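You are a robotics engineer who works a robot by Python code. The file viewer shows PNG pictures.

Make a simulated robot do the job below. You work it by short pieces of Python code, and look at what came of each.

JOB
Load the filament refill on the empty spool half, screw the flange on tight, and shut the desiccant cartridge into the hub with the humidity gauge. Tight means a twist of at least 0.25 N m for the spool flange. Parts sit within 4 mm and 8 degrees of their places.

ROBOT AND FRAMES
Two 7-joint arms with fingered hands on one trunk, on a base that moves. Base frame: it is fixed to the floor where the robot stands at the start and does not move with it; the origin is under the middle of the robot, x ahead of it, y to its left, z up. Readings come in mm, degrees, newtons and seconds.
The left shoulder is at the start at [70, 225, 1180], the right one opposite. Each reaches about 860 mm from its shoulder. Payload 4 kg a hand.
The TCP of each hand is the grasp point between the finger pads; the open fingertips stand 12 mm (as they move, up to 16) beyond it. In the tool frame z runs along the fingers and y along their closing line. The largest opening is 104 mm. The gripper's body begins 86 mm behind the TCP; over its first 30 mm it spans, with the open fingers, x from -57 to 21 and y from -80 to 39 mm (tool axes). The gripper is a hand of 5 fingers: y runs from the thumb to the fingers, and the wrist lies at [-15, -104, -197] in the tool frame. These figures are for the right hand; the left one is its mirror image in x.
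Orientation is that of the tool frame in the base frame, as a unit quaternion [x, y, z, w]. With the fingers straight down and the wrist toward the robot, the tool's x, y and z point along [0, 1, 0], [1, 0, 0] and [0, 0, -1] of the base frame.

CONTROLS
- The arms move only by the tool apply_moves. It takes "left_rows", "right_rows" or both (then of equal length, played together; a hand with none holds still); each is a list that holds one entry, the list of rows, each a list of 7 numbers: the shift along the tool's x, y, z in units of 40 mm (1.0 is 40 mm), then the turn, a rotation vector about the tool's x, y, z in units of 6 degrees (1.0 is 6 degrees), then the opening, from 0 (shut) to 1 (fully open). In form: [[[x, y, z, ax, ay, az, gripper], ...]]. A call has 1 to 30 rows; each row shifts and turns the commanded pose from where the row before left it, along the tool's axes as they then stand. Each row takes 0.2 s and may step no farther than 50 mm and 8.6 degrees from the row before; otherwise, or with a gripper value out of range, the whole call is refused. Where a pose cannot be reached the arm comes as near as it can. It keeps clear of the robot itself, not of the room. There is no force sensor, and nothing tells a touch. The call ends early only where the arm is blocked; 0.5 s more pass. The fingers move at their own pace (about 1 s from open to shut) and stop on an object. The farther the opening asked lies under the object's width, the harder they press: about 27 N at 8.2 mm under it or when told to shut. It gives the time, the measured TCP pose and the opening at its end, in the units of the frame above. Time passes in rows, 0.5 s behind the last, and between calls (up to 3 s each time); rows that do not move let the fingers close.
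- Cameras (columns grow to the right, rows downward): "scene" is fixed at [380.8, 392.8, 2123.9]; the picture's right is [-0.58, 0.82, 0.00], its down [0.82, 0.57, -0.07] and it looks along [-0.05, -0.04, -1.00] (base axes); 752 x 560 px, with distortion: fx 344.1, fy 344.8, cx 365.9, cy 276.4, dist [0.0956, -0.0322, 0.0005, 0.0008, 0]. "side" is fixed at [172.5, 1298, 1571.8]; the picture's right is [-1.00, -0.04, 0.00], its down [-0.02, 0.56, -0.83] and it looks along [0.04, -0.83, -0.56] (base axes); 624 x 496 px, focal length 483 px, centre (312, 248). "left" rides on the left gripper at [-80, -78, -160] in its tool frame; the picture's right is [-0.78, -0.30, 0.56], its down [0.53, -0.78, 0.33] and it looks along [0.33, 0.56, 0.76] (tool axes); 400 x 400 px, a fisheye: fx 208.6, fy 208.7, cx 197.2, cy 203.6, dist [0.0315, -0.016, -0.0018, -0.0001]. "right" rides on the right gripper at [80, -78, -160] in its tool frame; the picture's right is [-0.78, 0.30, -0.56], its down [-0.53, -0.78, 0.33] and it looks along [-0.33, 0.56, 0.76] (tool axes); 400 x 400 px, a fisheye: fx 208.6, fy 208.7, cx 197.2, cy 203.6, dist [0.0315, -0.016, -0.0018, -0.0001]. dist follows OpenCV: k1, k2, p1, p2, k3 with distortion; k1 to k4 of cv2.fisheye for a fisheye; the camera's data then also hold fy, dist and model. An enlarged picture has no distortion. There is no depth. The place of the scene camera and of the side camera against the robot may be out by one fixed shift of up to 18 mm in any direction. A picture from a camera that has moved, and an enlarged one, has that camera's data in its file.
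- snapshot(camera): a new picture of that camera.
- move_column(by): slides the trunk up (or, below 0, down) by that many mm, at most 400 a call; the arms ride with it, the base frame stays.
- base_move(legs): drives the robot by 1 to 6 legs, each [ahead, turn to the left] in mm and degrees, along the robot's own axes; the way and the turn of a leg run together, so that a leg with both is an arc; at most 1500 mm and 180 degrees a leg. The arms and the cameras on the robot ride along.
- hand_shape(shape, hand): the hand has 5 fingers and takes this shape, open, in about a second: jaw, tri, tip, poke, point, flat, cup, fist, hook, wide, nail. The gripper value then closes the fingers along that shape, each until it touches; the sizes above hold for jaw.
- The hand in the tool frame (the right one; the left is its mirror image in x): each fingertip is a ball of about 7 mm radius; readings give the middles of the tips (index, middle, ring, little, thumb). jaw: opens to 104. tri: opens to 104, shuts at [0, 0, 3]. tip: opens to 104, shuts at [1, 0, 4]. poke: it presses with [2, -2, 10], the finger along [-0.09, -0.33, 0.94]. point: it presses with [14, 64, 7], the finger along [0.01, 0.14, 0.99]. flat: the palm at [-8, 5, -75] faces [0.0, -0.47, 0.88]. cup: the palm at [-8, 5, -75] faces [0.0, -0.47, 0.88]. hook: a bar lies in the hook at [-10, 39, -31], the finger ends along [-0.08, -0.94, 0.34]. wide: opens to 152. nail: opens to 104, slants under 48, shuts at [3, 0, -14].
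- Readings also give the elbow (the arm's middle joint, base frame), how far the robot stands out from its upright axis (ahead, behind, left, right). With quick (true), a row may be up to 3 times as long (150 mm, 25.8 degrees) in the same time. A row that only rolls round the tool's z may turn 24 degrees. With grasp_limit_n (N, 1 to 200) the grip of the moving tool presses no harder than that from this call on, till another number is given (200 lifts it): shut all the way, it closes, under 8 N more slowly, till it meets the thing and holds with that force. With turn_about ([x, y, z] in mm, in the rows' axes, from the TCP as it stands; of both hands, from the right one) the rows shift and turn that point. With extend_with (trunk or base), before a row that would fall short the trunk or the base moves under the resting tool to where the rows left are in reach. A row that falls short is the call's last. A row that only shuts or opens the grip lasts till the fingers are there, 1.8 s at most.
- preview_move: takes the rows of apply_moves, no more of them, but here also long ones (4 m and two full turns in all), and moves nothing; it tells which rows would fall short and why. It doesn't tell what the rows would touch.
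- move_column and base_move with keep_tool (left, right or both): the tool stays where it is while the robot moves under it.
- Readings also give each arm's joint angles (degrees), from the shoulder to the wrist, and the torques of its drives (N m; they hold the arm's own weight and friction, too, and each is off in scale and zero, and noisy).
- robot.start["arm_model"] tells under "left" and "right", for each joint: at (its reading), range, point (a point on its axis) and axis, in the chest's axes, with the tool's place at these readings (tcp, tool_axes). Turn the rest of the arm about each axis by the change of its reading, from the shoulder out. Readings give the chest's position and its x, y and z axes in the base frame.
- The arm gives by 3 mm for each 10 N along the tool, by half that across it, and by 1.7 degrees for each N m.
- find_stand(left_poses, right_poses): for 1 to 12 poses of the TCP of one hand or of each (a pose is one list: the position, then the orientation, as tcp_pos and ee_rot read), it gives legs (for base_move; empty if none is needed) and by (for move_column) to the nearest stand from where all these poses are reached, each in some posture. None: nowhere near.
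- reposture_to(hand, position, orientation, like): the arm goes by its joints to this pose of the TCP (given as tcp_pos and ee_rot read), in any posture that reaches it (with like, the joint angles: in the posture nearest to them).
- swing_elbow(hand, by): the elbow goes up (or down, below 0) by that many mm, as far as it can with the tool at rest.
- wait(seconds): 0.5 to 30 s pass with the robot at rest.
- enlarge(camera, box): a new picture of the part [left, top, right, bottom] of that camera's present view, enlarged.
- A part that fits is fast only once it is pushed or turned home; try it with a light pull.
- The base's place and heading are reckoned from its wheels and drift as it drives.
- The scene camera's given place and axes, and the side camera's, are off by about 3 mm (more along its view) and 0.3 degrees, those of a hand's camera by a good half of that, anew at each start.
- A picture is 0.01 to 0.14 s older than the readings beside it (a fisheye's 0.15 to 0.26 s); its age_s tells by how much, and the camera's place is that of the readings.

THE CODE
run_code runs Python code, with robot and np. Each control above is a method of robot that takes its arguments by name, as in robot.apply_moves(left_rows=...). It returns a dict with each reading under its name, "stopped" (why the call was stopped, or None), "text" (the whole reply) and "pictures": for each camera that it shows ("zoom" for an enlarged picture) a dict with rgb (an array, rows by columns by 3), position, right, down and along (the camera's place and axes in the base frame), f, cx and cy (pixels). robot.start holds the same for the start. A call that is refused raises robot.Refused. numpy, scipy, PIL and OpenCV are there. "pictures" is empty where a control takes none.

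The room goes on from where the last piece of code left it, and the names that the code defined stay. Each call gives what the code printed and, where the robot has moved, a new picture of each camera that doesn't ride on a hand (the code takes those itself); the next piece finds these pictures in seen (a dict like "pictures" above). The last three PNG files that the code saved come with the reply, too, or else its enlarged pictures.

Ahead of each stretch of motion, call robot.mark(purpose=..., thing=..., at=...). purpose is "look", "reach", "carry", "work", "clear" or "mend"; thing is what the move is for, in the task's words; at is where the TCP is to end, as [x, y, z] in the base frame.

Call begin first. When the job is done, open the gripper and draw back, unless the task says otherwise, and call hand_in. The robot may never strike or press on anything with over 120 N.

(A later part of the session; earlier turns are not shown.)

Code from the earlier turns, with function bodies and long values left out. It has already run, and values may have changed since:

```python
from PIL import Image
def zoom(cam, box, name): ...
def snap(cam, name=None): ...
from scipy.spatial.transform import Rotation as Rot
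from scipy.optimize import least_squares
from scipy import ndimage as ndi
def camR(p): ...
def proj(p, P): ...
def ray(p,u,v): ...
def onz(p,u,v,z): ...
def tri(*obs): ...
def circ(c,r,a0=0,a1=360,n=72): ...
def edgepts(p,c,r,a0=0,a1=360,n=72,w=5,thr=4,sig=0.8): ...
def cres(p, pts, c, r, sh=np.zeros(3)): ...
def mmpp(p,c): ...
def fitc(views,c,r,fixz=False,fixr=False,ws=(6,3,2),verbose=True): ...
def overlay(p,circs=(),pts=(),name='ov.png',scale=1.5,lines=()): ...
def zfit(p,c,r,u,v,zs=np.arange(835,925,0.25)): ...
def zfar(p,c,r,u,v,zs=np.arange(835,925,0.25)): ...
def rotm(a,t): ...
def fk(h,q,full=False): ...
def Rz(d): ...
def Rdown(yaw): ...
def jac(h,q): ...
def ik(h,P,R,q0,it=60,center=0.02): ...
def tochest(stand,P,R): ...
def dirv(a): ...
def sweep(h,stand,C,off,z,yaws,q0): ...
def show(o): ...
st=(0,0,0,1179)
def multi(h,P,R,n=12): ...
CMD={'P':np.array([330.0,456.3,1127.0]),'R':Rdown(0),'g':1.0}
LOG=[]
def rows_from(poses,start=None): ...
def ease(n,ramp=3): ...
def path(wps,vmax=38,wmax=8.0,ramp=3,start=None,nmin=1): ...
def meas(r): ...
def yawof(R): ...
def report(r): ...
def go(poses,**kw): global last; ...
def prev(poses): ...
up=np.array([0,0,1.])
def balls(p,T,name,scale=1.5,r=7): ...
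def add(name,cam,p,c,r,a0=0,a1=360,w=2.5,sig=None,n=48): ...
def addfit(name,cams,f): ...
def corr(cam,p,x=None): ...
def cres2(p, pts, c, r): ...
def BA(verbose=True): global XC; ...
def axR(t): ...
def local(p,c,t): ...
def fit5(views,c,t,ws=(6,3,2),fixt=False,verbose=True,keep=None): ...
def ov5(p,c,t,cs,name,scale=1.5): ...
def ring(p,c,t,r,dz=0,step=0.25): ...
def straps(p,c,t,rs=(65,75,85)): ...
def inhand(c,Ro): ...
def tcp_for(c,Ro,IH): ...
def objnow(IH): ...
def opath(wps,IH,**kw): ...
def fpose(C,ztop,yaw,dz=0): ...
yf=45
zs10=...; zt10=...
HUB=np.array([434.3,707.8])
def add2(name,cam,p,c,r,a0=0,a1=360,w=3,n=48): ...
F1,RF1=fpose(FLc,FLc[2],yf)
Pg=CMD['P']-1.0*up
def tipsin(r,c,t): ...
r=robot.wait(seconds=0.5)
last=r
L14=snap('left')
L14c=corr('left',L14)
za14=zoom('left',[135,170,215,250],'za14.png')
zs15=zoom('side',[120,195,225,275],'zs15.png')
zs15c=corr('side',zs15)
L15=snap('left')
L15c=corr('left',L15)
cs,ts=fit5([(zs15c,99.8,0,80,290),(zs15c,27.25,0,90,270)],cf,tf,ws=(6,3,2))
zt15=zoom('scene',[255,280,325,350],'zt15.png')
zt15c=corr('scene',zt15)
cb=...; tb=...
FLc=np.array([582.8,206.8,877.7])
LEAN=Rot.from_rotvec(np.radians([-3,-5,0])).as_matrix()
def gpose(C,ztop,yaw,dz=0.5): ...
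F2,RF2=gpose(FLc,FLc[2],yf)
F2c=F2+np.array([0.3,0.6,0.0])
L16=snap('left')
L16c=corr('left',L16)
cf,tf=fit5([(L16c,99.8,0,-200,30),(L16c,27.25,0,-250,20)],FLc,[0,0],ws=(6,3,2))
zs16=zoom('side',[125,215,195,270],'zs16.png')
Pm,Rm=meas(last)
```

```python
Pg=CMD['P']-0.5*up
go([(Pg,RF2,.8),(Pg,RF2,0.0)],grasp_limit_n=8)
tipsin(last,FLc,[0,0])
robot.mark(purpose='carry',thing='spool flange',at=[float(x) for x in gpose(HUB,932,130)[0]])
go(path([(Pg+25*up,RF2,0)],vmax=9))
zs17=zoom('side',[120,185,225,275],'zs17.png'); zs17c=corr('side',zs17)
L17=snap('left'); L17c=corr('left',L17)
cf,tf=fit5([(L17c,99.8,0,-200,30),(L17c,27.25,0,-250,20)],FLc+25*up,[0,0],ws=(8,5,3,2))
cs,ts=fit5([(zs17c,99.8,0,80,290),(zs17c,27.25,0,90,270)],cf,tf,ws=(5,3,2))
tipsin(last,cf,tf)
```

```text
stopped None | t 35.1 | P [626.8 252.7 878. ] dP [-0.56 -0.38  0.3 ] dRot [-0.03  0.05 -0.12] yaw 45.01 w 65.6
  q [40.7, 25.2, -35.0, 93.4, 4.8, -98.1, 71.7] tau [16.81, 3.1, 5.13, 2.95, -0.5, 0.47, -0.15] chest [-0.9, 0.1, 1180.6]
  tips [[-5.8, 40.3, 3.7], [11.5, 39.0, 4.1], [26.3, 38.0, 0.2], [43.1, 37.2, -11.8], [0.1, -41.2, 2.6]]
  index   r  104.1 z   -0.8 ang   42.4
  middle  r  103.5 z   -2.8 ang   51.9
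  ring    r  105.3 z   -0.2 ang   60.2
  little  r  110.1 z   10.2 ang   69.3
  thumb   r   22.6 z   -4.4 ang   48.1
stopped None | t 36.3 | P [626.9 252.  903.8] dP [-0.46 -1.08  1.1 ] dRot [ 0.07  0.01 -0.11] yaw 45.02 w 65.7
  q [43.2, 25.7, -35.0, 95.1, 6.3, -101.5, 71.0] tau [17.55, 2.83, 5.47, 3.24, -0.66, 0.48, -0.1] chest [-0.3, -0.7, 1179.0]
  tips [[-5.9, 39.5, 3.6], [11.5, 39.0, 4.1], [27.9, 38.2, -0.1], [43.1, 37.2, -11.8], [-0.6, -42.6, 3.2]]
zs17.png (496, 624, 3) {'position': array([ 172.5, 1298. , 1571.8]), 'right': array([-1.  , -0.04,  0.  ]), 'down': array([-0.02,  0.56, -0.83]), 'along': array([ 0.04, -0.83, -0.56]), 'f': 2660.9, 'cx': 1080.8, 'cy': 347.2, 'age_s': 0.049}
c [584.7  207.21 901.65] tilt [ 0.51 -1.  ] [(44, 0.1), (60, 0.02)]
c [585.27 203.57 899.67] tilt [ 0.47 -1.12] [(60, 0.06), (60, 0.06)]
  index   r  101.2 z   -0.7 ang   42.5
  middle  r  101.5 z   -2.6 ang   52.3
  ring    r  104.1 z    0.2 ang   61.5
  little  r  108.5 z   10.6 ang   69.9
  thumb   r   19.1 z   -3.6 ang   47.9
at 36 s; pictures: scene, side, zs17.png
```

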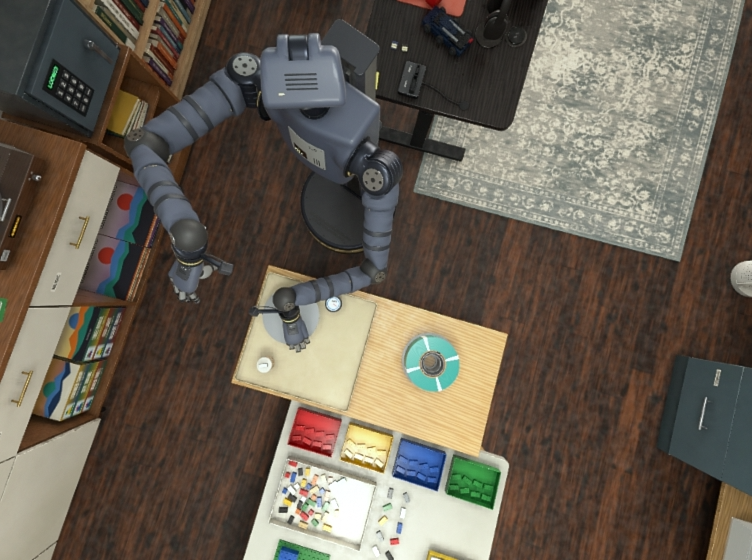

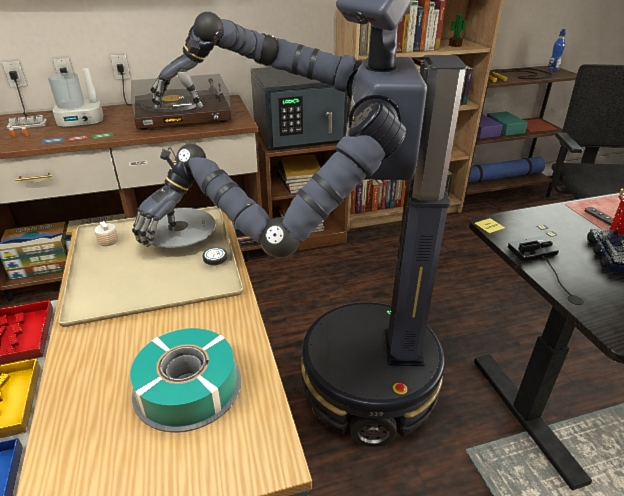

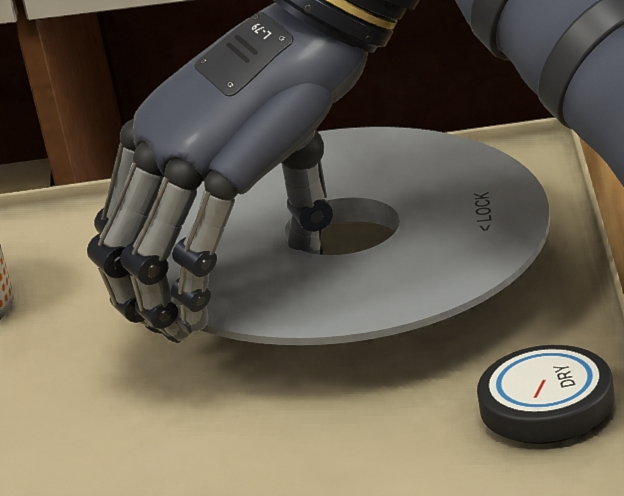

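```python
zt10c=corr('scene',zt10); zs10c=corr('side',zs10)
hb2=fitc([(zt10c,),(zs10c,)],np.r_[HUB,923.5]+[.5,0,0],37.25,ws=(3,2))
hi2=fitc([(zt10c,)],np.r_[HUB,910.4],31.0,fixz=True,ws=(3,2))
rr2=fitc([(zt10c,),(zs10c,)],np.r_[HUB,921.7],91.1,ws=(3,2))
HUB=(hb2[0][:2]+hi2[0][:2])/2; print(HUB)
IH=inhand([584.5,207.0,901.0],axR([0.5,-1.0])@Rz(45)); print(IH[0])
Y0=132
p=opath([(np.array([570,262,945.]),Rz(55),0),(np.array([480,540,962.]),Rz(103),0),(np.r_[HUB,946],Rz(Y0),0)],IH,vmax=36,wmax=7,ramp=4)
stroke=[(*tcp_for(np.r_[HUB,930],Rz(y),IH),0) for y in np.linspace(Y0,-48,7)]
print(len(p))
r=robot.preview_move(left_rows=[rows_from(p+stroke)]); print(r['text'].split('\n')[0])
if r['text'].startswith('every row'):
    robot.mark(purpose='carry',thing='spool flange',at=[float(x) for x in stroke[0][0]])
    go(p)
    L18=snap('left'); L18c=corr('left',L18); Image.fromarray(L18['rgb']).resize((800,800),Image.LANCZOS).save('L18.png')
    zs18=zoom('side',[115,305,255,440],'zs18.png'); zs18c=corr('side',zs18)
    zt18=zoom('scene',[392,322,476,402],'zt18.png'); zt18c=corr('scene',zt18)
```

```text
[434.74 707.88 923.29] 37.27 [(72, 0.07), (47, 0.16)]
[434.66 707.79 910.4 ] 31.0 [(72, 0.04)]
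[434.8  707.95 921.91] 91.06 [(67, 0.3), (69, 0.21)]
[434.7  707.83]
[ -2.26 -62.9   -1.4 ]
17
left hand would fall short: row 24 (row 24: the arm is stretched; short by 11.0 mm and 11.0 degrees; no clear posture reaches the last pose from here; it does with the base 200.0 mm ahead and 0.0 to the left; it does with the tool turned by [30.0, -2.0, -1.0] degrees about the base axes; with extend_with the robot looks for a place from which the rows are in reach)
at 36 s; pictures: scene, side
```

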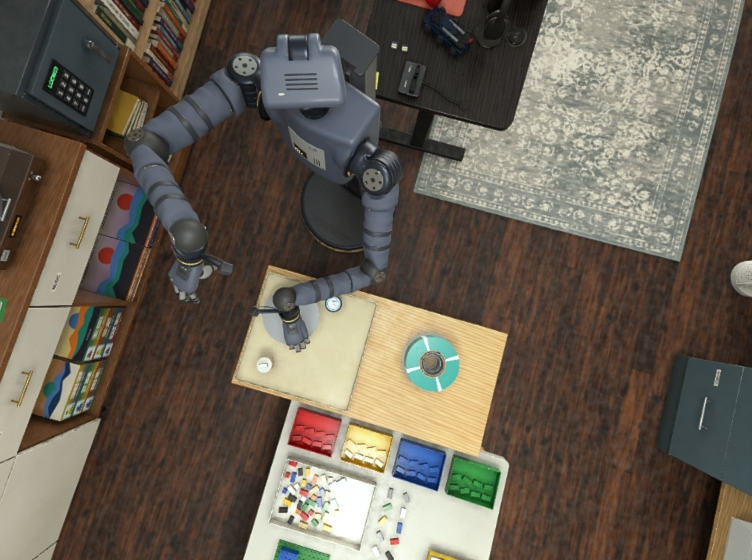

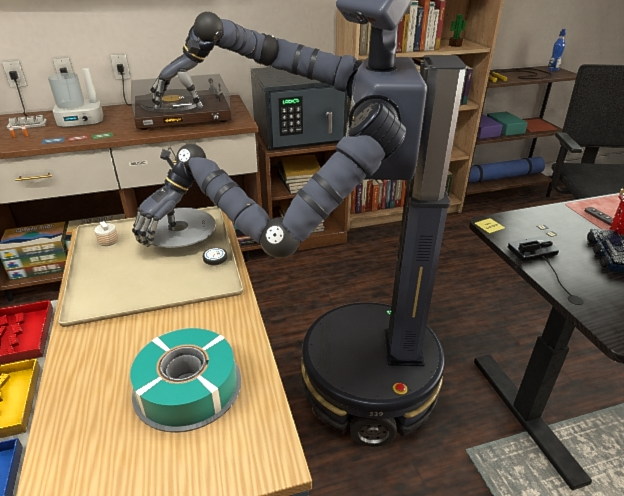

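```python
for Y0,Y1 in [(135,-20),(150,-20),(165,-20),(180,-20),(150,-30),(150,-38)]:
    p=opath([(np.array([570,262,945.]),Rz(57),0),(np.array([480,540,962.]),Rz(45+0.67*(Y0-45)),0),(np.r_[HUB,946],Rz(Y0),0)],IH,vmax=36,wmax=7.5,ramp=4)
    stroke=[(*tcp_for(np.r_[HUB,930],Rz(y),IH),0) for y in np.linspace(Y0,Y1,7)]
    r=robot.preview_move(left_rows=[rows_from((p+stroke)[-30:] if len(p)+7<=30 else p[::2]+[p[-1]]+stroke)]); print(Y0,Y1,len(p),r['text'].split('\n')[0][:200])
q=np.array(last['left_joint angles'])
for y in range(180,-50,-20):
    P,R=tcp_for(np.r_[HUB,930],Rz(y),IH); q,e,m=ik('left',*tochest(st,P,R),q if y<180 else [65,74,-65,53,51,-104,115]); print(y,round(e,1),q.round(0))
```

```text
135 -20 17 every row is in reach
150 -20 18 every row is in reach
165 -20 20 every row is in reach
180 -20 21 every row is in reach
150 -30 18 every row is in reach
150 -38 18 every row is in reach
180 0.0 [  86.   67.  -97.   41.   76. -114.  152.]
160 0.0 [  84.   72.  -94.   52.   66. -108.  138.]
140 0.0 [  78.   77.  -85.   60.   56. -101.  123.]
120 0.0 [ 70.  81. -77.  65.  51. -90. 108.]
100 0.0 [ 63.  84. -70.  69.  50. -77.  93.]
80 0.0 [ 57.  86. -64.  69.  55. -63.  75.]
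60 0.0 [ 52.  87. -60.  67.  65. -51.  52.]
40 0.0 [ 49.  86. -56.  62.  83. -44.  20.]
20 0.0 [ 43.  82. -44.  54.  99. -49. -14.]
0 0.0 [ 41.  74. -26.  44.  98. -65. -41.]
-20 0.0 [ 54.  66. -24.  31.  92. -81. -65.]
-40 5.9 [ 70.  60. -21.  13.  76. -96. -89.]
at 36 s; pictures: scene, side
```

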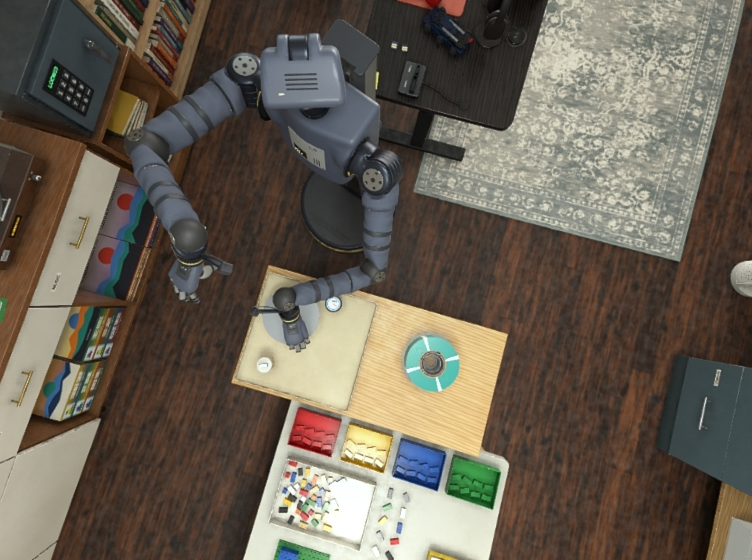

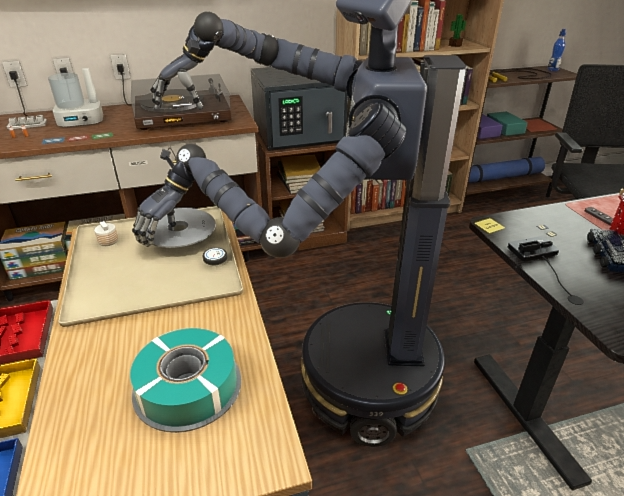

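```python
Y0=160
p=opath([(np.array([570,262,945.]),Rz(58),0),(np.array([480,540,962.]),Rz(45+0.67*(Y0-45)),0),(np.r_[HUB,946],Rz(Y0),0)],IH,vmax=36,wmax=7.5,ramp=4)
stroke=[(*tcp_for(np.r_[HUB,930],Rz(y),IH),0) for y in np.linspace(Y0,-25,7)]
r=robot.preview_move(left_rows=[rows_from(p+stroke)]); print(r['text'].split('\n')[0])
if r['text'].startswith('every row'):
    robot.mark(purpose='carry',thing='spool flange',at=[float(x) for x in stroke[0][0]])
    go(p)
    L18=snap('left'); L18c=corr('left',L18); Image.fromarray(L18['rgb']).resize((800,800),Image.LANCZOS).save('L18.png')
    zs18=zoom('side',[115,305,255,440],'zs18.png'); zs18c=corr('side',zs18)
    zt18=zoom('scene',[392,322,476,402],'zt18.png'); zt18c=corr('scene',zt18)
```

```text
every row is in reach
stopped None | t 40.7 | P [374.5 726.9 946.4] dP [-0.3  -0.32 -0.15] dRot [ 0.15  0.17 -0.01] yaw 160.11 w 66.4
  q [72.3, 72.4, -71.0, 53.0, 54.4, -114.8, 135.0] tau [11.05, 5.69, 5.45, -0.44, -0.47, -0.39, -0.03] chest [-0.1, -0.8, 1177.5]
  tips [[-5.9, 39.5, 3.6], [11.5, 39.0, 4.1], [27.9, 38.2, -0.1], [43.1, 37.2, -11.8], [0.1, -40.8, 2.6]]
zs18.png (496, 624, 3) {'position': array([ 172.5, 1298. , 1571.8]), 'right': array([-1.  , -0.04,  0.  ]), 'down': array([-0.02,  0.56, -0.83]), 'along': array([ 0.04, -0.83, -0.56]), 'f': 1774.0, 'cx': 778.6, 'cy': -209.4, 'age_s': 0.05}
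zt18.png (561, 752, 3) {'position': array([ 380.8,  392.8, 2123.9]), 'right': array([-0.58,  0.82,  0.  ]), 'down': array([ 0.82,  0.57, -0.07]), 'along': array([-0.05, -0.04, -1.  ]), 'f': 2449.8, 'cx': -103.0, 'cy': -320.5, 'age_s': 0.053}
at 41 s; pictures: scene, side, L18.png, zs18.png, zt18.png
```

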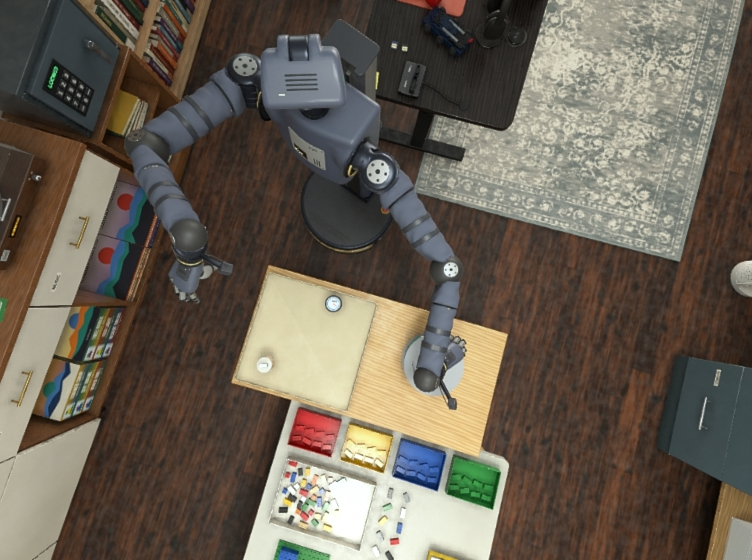

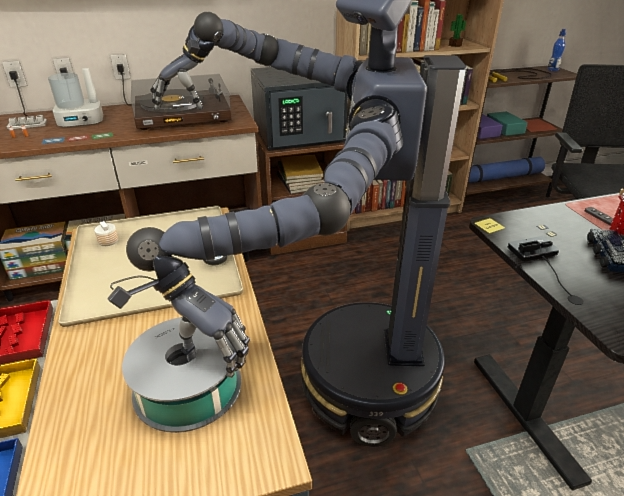

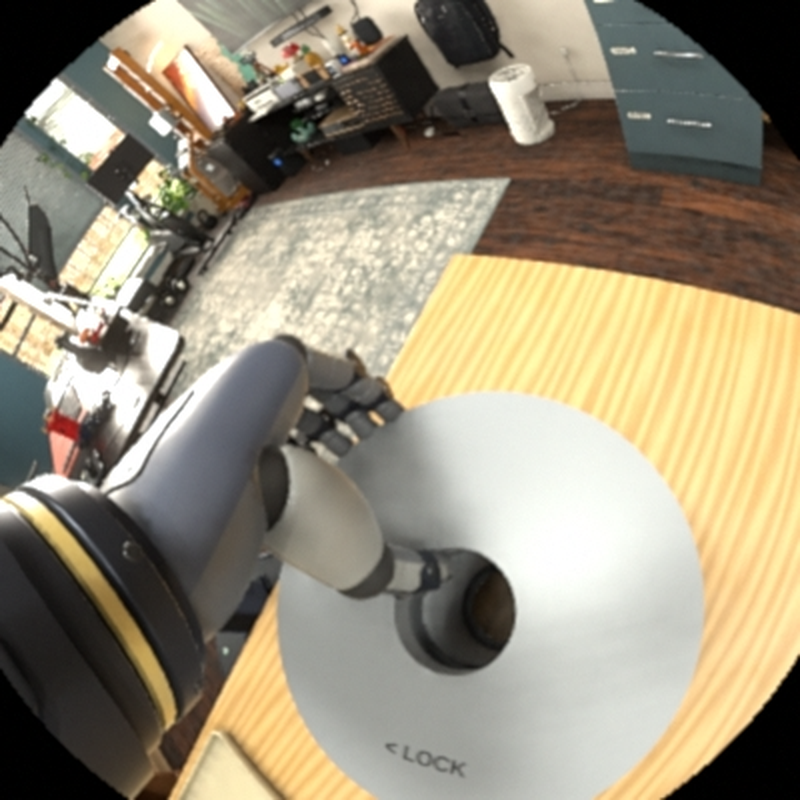

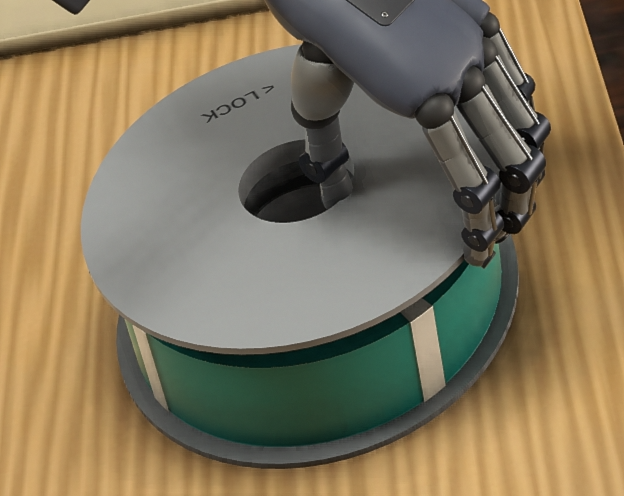

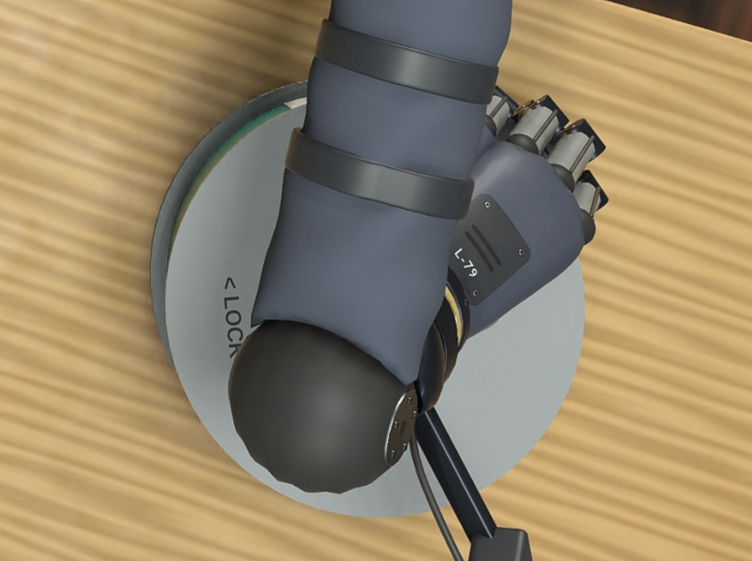

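```python
c18,t18=fit5([(zs18c,99.8,0,-80,30),(zs18c,99.8,0,40,150),(zs18c,27.25,0,-70,140),(zt18c,99.8,0,-50,140),(zt18c,99.8,0,-110,-75)],np.r_[HUB,946],[0,0],ws=(8,4,2))
c18h,t18h=fit5([(L18c,99.8,0,20,150),(L18c,99.8,0,-150,-60),(L18c,27.25,0,-140,130)],c18,t18,ws=(5,3,2))
tipsin(last,c18,t18)
zh18=zoom('left',[190,265,270,345],'zh18.png'); zh18c=corr('left',zh18)
overlay(zh18c,[(np.r_[HUB,910.4],29),(np.r_[HUB,864],29),(np.r_[HUB,864],22),(c18h,27.25),(c18h-13.3*up,27.25)],name='o1.png',scale=2.5)
ov5(zs18c,c18,t18,[(99.8,0),(27.25,0)],'o2.png')
```

```text
c [435.15 707.27 945.2 ] tilt [0.4  0.83] [(59, 0.07), (60, 0.05), (60, 0.06), (56, 0.23), (60, 0.12)]
c [433.37 708.66 944.88] tilt [0.38 0.97] [(60, 0.18), (55, 0.25), (60, 0.03)]
  index   r  103.4 z   -2.1 ang  157.9
  middle  r  103.7 z   -4.0 ang  167.5
  ring    r  106.3 z   -1.2 ang  176.5
  little  r  110.8 z    9.3 ang -175.3
  thumb   r   23.1 z   -3.3 ang  165.2
zh18.png (400, 400, 3) {'position': array([ 475.6,  762.6, 1110.6]), 'right': array([ 0.54,  0.68, -0.5 ]), 'down': array([ 0.55, -0.74, -0.4 ]), 'along': array([-0.64, -0.06, -0.77]), 'f': 753.9, 'cx': 53.5, 'cy': -228.3, 'age_s': 0.17}
at 41 s; pictures: zh18.png, o1.png, o2.png
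```

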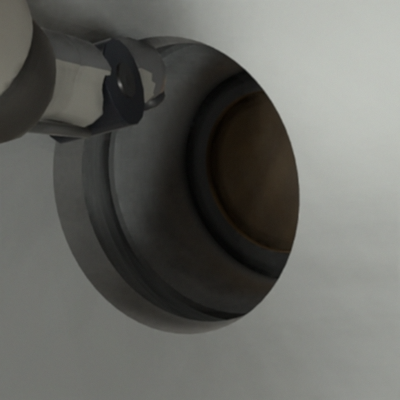

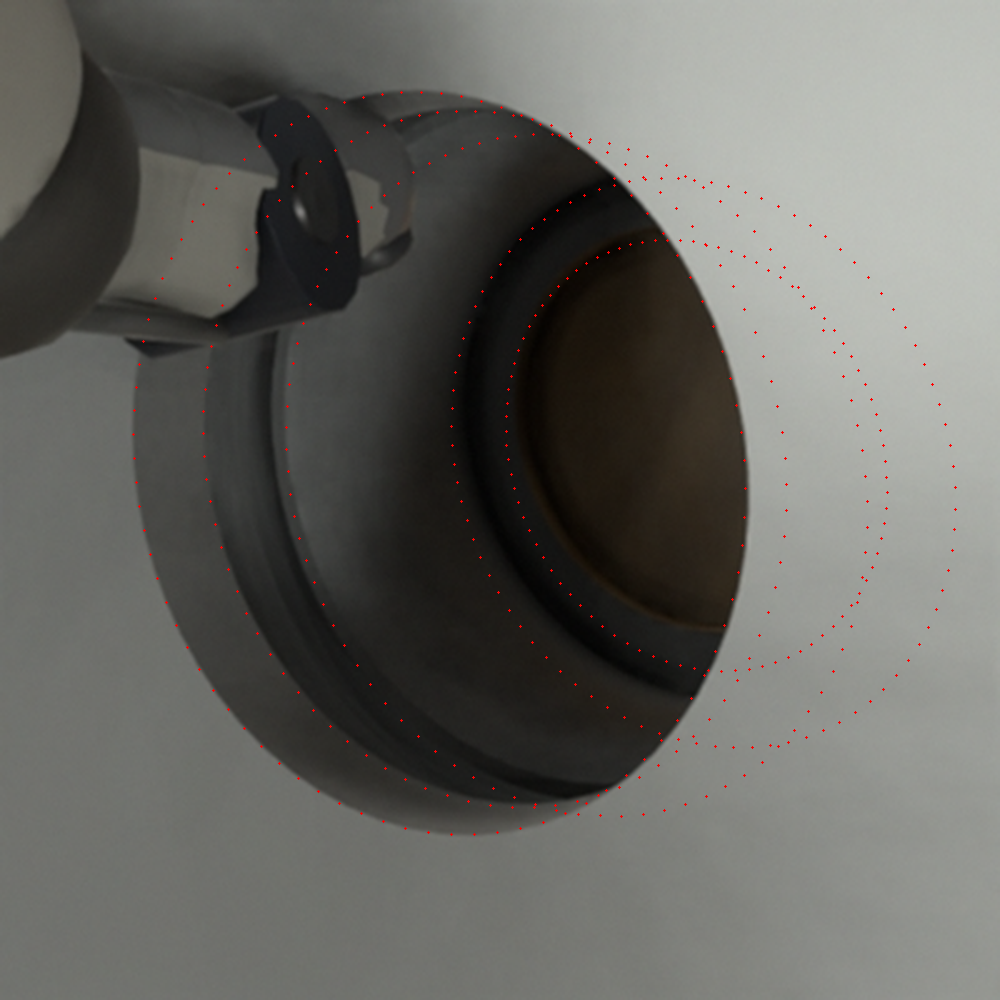

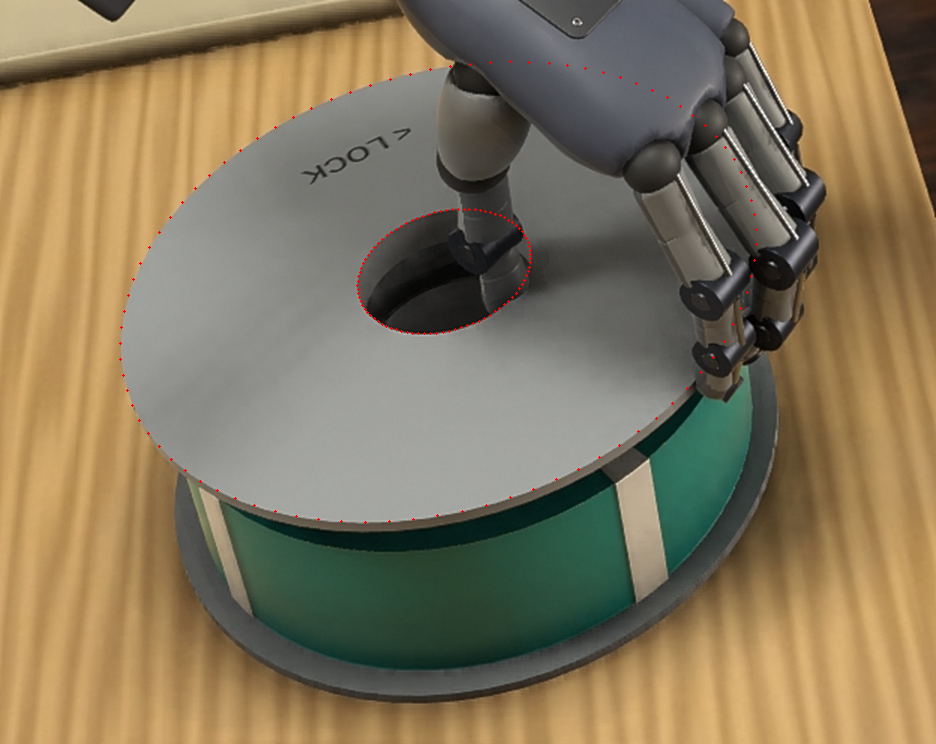

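```python
IH=inhand(c18,axR(t18)@Rz(Y0))
go(opath([(np.r_[HUB,939],Rz(Y0),0),(np.r_[HUB,933],Rz(Y0),0)],IH,vmax=3,wmax=1,ramp=2))
def lookfl(z0,name='zs.png',arcs=((-80,30),(40,150)),hole=(-70,140),save=True):
    r=robot.enlarge(camera='side',box=[120,315,250,435]); p=r['pictures']['zoom']; pc=corr('side',p)
    if save: Image.fromarray(p['rgb']).save(name)
    sp_=fitc([(pc,40,150)],np.r_[HUB,SPZ],99.7,fixz=True,fixr=True,ws=(6,3,2),verbose=False)[0]
    V=[(pc,99.8,0,*a) for a in arcs]+[(pc,27.25,0,*hole)]
    c,t=fit5(V,np.r_[HUB,z0],[0,0],ws=(8,4,2))
    # height if the flange is on the spool's axis
    d=c-pc['position']; ax=sp_[:2]-SPOFF; k=((ax-pc['position'][:2])@d[:2])/(d[:2]@d[:2]); cz=pc['position']+k*d
    # strap on the refill's side
    a,v=ring(pc,np.r_[ax,890],[0,0],91.1,step=0.1); m=(v[:,0]>0.8*v[:,1])&(v[:,0]>70)&(a>35)&(a<175)
    lab,n=ndi.label(m); S=[round(float(a[lab==i].mean()),1) for i in range(1,n+1) if 5<(lab==i).sum()*.1<12]
    print('spool axis',ax,'flange on axis',cz,'straps',S)
    return cz,t,pc
SPZ=859.8
SPOFF=fitc([(zs10c,40,150)],np.r_[HUB,SPZ],99.7,fixz=True,fixr=True,ws=(6,3,2))[0][:2]-HUB; print(SPOFF)
cz,t,pc=lookfl(933)
tipsin(last,cz,t)
```

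```text
stopped None | t 42.1 | P [375.3 729.7 932.6] dP [ 0.96  1.91 -0.73] dRot [0.13 0.01 0.04] yaw 160.16 w 65.7
  q [70.5, 72.3, -70.7, 52.3, 55.6, -112.4, 135.6] tau [11.9, 7.02, 5.79, -0.38, -0.74, -0.42, 0.02] chest [-0.0, -0.5, 1177.4]
  tips [[-5.9, 39.5, 3.6], [11.5, 39.0, 4.1], [27.9, 38.2, -0.1], [43.1, 37.2, -11.8], [0.9, -41.2, 3.1]]
[434.97 707.3  859.8 ] 99.7 [(69, 0.12)]
[ 0.27 -0.53]
c [435.94 707.16 931.24] tilt [0.04 0.  ] [(56, 0.06), (59, 0.05), (60, 0.05)]
spool axis [435.37 708.11] flange on axis [435.5  708.16 932.33] straps [140.9]
  index   r  103.7 z   -2.1 ang  156.8
  middle  r  103.6 z   -4.1 ang  166.4
  ring    r  105.9 z   -1.2 ang  175.5
  little  r  110.2 z    9.2 ang -176.3
  thumb   r   22.8 z   -3.7 ang  162.2
at 42 s; pictures: scene, side, zs.png
```

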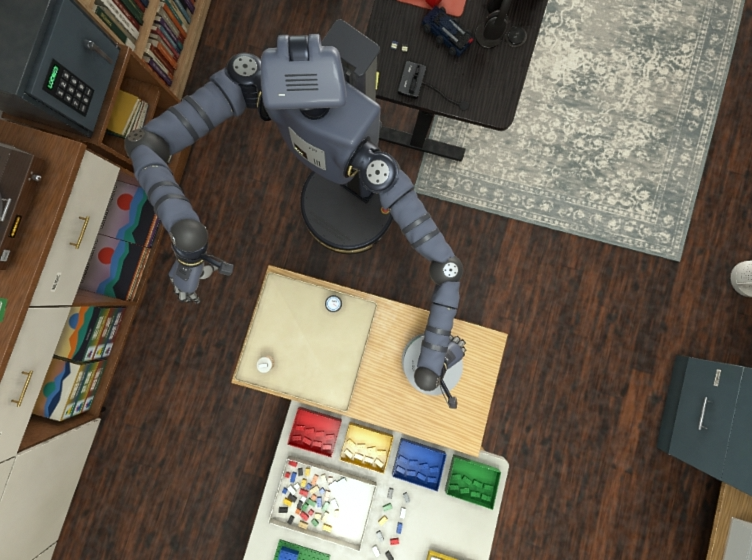

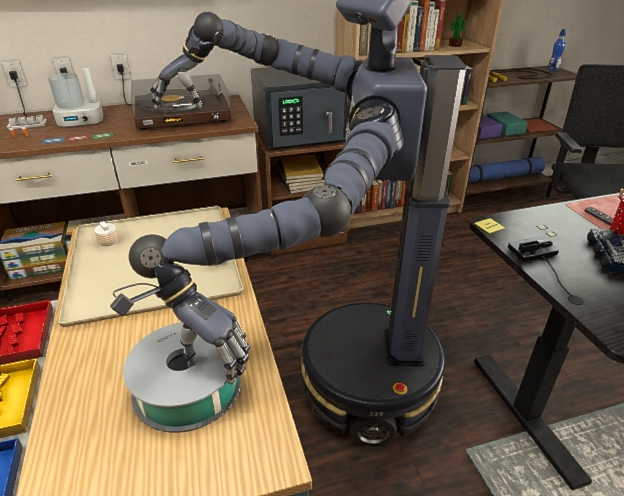

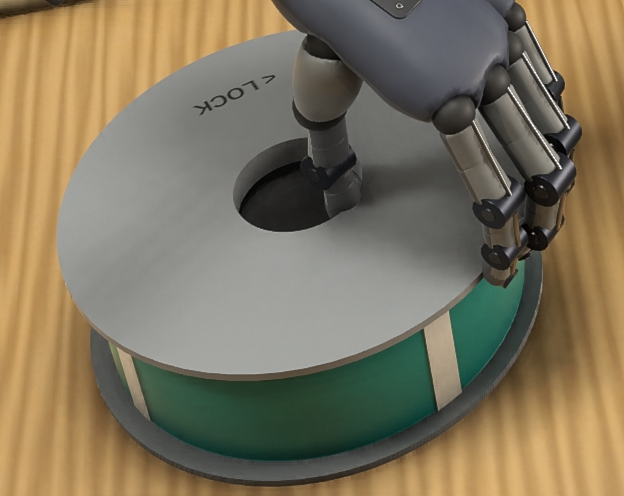

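```python
HUB=np.array([435.3,708.1])
P0=CMD['P'].copy()
robot.mark(purpose='work',thing='spool flange',at=[float(x) for x in P0-2.5*up])
go(path([(P0-2.5*up,CMD['R'],0)],vmax=1.5,ramp=1))
cz,t,pc=lookfl(931)
tipsin(last,cz,t)
```

```text
stopped None | t 42.9 | P [374.1 727.8 931.9] dP [-0.24  0.01  1.07] dRot [ 0.13  0.01 -0.12] yaw 160.0 w 65.6
  q [70.1, 72.5, -70.6, 52.7, 55.8, -112.3, 135.8] tau [10.02, 6.01, 4.7, -1.09, -0.36, -0.3, -0.02] chest [-0.3, -1.3, 1177.5]
  tips [[-4.8, 39.3, 4.2], [11.5, 39.0, 4.1], [26.4, 36.8, -0.4], [43.1, 37.2, -11.8], [0.0, -41.3, 3.1]]
c [436.12 706.79 930.81] tilt [ 0.   -0.03] [(59, 0.05), (59, 0.05), (60, 0.06)]
spool axis [435.38 708.1 ] flange on axis [435.53 708.16 932.31] straps [140.9]
  index   r  103.8 z   -3.4 ang  158.6
  middle  r  104.4 z   -4.6 ang  167.5
  ring    r  105.3 z   -1.4 ang  175.9
  little  r  111.6 z    8.6 ang -175.4
  thumb   r   23.3 z   -4.3 ang  165.7
at 43 s; pictures: scene, side, zs.png
```

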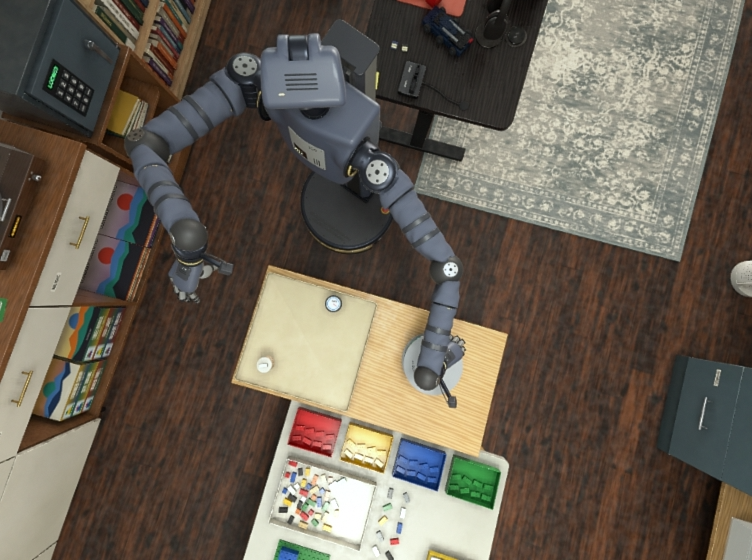

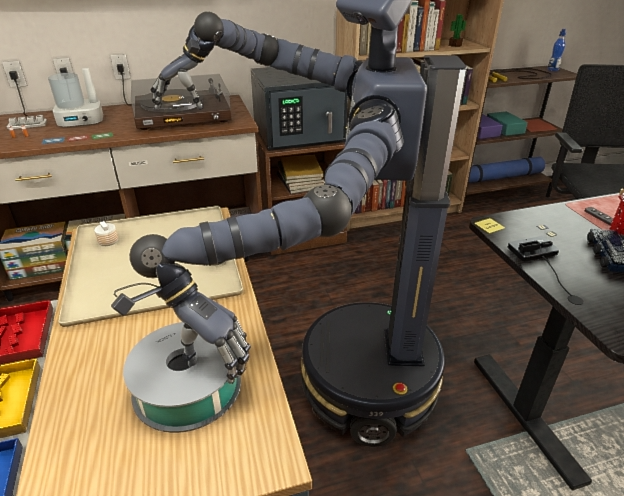

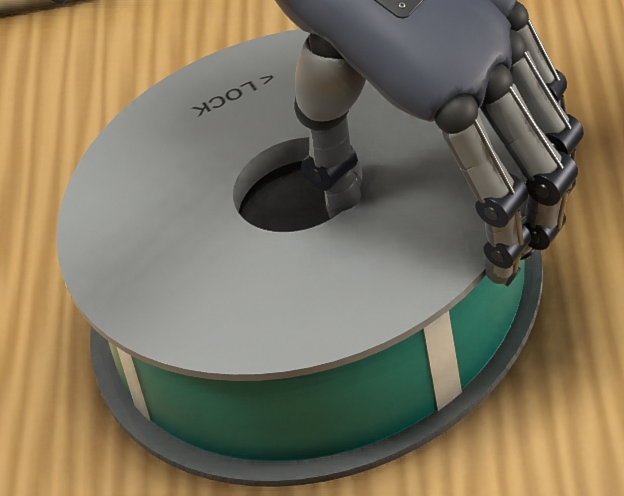

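```python
def lockang(pc,c,guess,span=28):
    A=[];Wt=[]
    for r in np.arange(64,84,0.5):
        a,v=ring(pc,c,[0,0],r,step=0.25); g=v.mean(1); d=(a-guess+180)%360-180; m=np.abs(d)<span
        bg=np.percentile(g[m],75); w=np.clip(bg*0.72-g[m],0,None); A.append(d[m]); Wt.append(w)
    A=np.concatenate(A); Wt=np.concatenate(Wt)
    return guess+(A*Wt).sum()/Wt.sum(), round(Wt.sum())
print('LOCK at',lockang(pc,cz,-62))
def turn(deg,dz,wmax=7.5,ramp=3,g=None,C=None):
    C=HUB if C is None else C
    n=1
    while (np.diff(np.r_[0,ease(n,ramp)])*abs(deg)).max()>wmax: n+=1
    out=[]; C3=np.r_[C,0]; g0=CMD['g']
    for s in ease(n,ramp):
        M=Rz(deg*s); out.append((C3+M@(CMD['P']-C3)+dz*s*up,M@CMD['R'],g0 if g is None else g0+(g-g0)*s))
    return out
p=turn(-70,-0.7)
robot.mark(purpose='work',thing='spool flange',at=[float(x) for x in p[-1][0]])
go(p)
cz,t,pc=lookfl(931,arcs=((-60,50),(130,240)),hole=(-130,30))
tipsin(last,cz,t); print('LOCK at',lockang(pc,cz,-132))
```

```text
LOCK at (np.float64(-73.03639617853699), 43557)
stopped None | t 45.6 | P [433.2 771.2 931.3] dP [ 0.25 -0.92  1.17] dRot [0.01 0.19 0.04] yaw 90.15 w 66.6
  q [63.9, 85.0, -70.7, 67.8, 53.4, -70.2, 82.9] tau [7.55, 9.4, 6.5, -1.78, -0.89, 0.28, -0.1] chest [-0.2, -1.0, 1177.4]
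  tips [[-4.8, 39.3, 4.2], [11.5, 39.0, 4.1], [26.4, 36.8, -0.4], [43.1, 37.2, -11.8], [0.0, -41.3, 3.1]]
c [435.02 708.78 930.64] tilt [-0.81 -0.6 ] [(53, 0.15), (59, 0.12)]
spool axis [435.35 708.11] flange on axis [435.31 708.1  929.89] straps [140.9]
  index   r  102.5 z   -0.3 ang   88.4
  middle  r  103.1 z   -1.3 ang   97.5
  ring    r  103.8 z    2.2 ang  106.0
  little  r  109.9 z   12.5 ang  114.7
  thumb   r   22.0 z   -2.1 ang   94.7
LOCK at (np.float64(-121.49728843863622), 11250)
at 46 s; pictures: scene, side, zs.png
```

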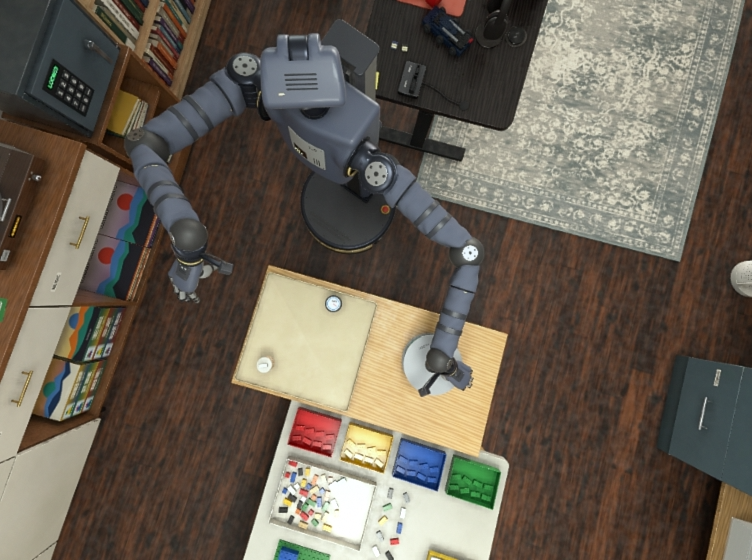

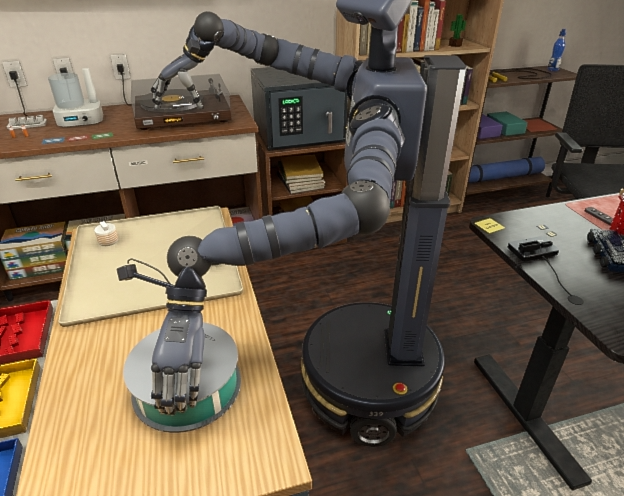

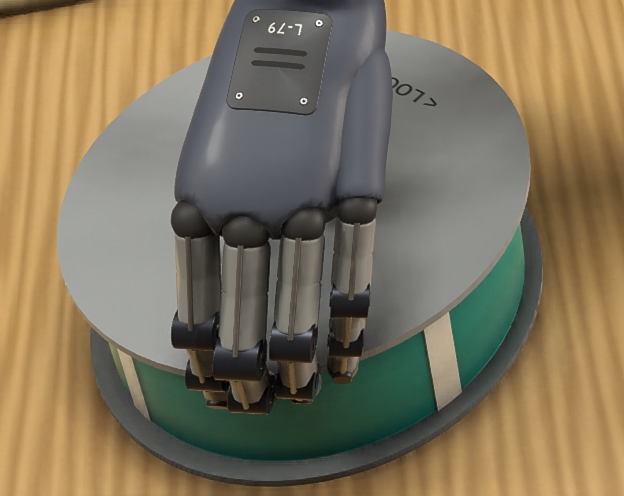

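```python
def flz(pc,ax,arcs,z0):
    out=[]
    for a in arcs:
        z=z0
        for w in (8,4,3):
            e=edgepts(pc,np.r_[ax,z],99.8,*a,n=40,w=w)
            s=least_squares(lambda x:cres2(pc,e,np.r_[ax,x[0]],99.8),[z],loss='cauchy',f_scale=.3); z=s.x[0]
        out.append((a,round(z,2),len(e),round(float(np.median(np.abs(s.fun))),2)))
    return out
print(flz(pc,HUB,[(-60,-20),(-20,10),(-170,-135),(-135,-110)],931))
overlay(pc,[(np.r_[HUB,931.3],99.8)],name='o1.png',scale=2)
L19=snap('left'); L19c=corr('left',L19)
c,t=fit5([(L19c,99.8,0,-60,80),(L19c,99.8,0,-210,-130),(L19c,27.25,0,-210,60)],np.r_[HUB,931],[0,0],ws=(5,3,2))
tipsin(last,c,t)
print('LOCK',lockang(L19c,c,-132),lockang(L18c,c18h,-62))
```

```text
[((-60, -20), np.float64(931.48), 33, 0.03), ((-20, 10), np.float64(931.48), 40, 0.05), ((-170, -135), np.float64(930.39), 40, 0.12), ((-135, -110), np.float64(930.99), 40, 0.08)]
c [433.26 709.41 932.45] tilt [-0.01 -0.11] [(60, 0.18), (52, 0.2), (60, 0.03)]
  index   r  101.3 z   -4.3 ang   87.2
  middle  r  101.5 z   -5.4 ang   96.4
  ring    r  102.0 z   -2.0 ang  105.1
  little  r  108.1 z    8.1 ang  114.0
  thumb   r   20.6 z   -5.0 ang   89.2
LOCK (np.float64(-118.32402300238188), 1470) (np.float64(-43.724213450080214), 1574)
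at 46 s; pictures: o1.png
```

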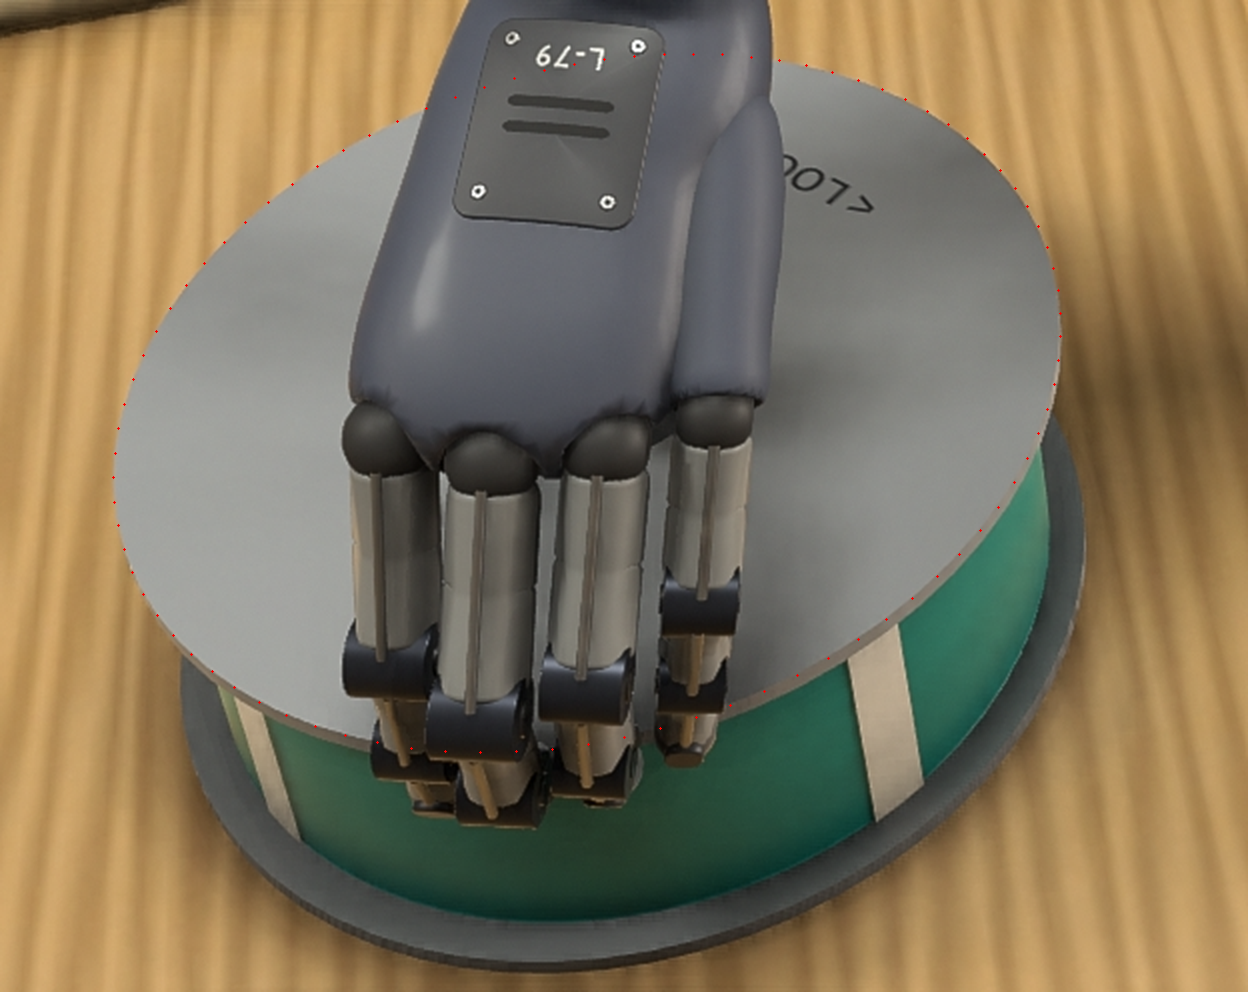

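```python
p=turn(-115,-1.2)
r=robot.preview_move(left_rows=[rows_from(p)]); print(len(p),r['text'].split('\n')[0])
if r['text'].startswith('every row'):
    robot.mark(purpose='work',thing='spool flange',at=[float(x) for x in p[-1][0]])
    go(p)
    cz,t,pc=lookfl(930,arcs=((30,150),(150,250)),hole=(30,250))
    print(flz(pc,HUB,[(-170,-135),(-135,-110),(10,50)],930))
    tipsin(last,cz,t); print('LOCK at',lockang(pc,cz,128))
```

```text
18 every row is in reach
stopped None | t 49.5 | P [494.6 683.  930.8] dP [ 0.29 -0.17  1.87] dRot [ 0.05 -0.33  0.09] yaw -24.8 w 64.0
  q [69.4, 69.5, -63.3, 27.2, 118.0, -77.9, -72.3] tau [11.5, 6.98, 4.27, 0.31, 0.85, 0.19, -0.02] chest [0.7, 0.3, 1181.8]
  tips [[-5.7, 39.4, 3.6], [11.5, 39.0, 4.1], [27.2, 38.7, -0.1], [43.1, 37.2, -11.8], [0.0, -41.3, 3.1]]
c [436.76 707.73 928.79] tilt [-0.01  0.04] [(58, 0.04), (59, 0.03), (60, 0.06)]
spool axis [436.12 709.03] flange on axis [436.18 709.06 930.25] straps [140.8]
[((-170, -135), np.float64(926.11), 32, 0.45), ((-135, -110), np.float64(928.21), 40, 0.16), ((10, 50), np.float64(933.08), 20, 0.41)]
  index   r  103.6 z   -1.7 ang  -27.6
  middle  r  103.8 z   -3.5 ang  -18.2
  ring    r  106.4 z   -0.5 ang   -9.6
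  little  r  110.4 z    9.9 ang   -0.9
  thumb   r   22.8 z   -3.5 ang  -23.3
LOCK at (np.float64(126.68799631835222), 18179)
at 50 s; pictures: scene, side, zs.png
```

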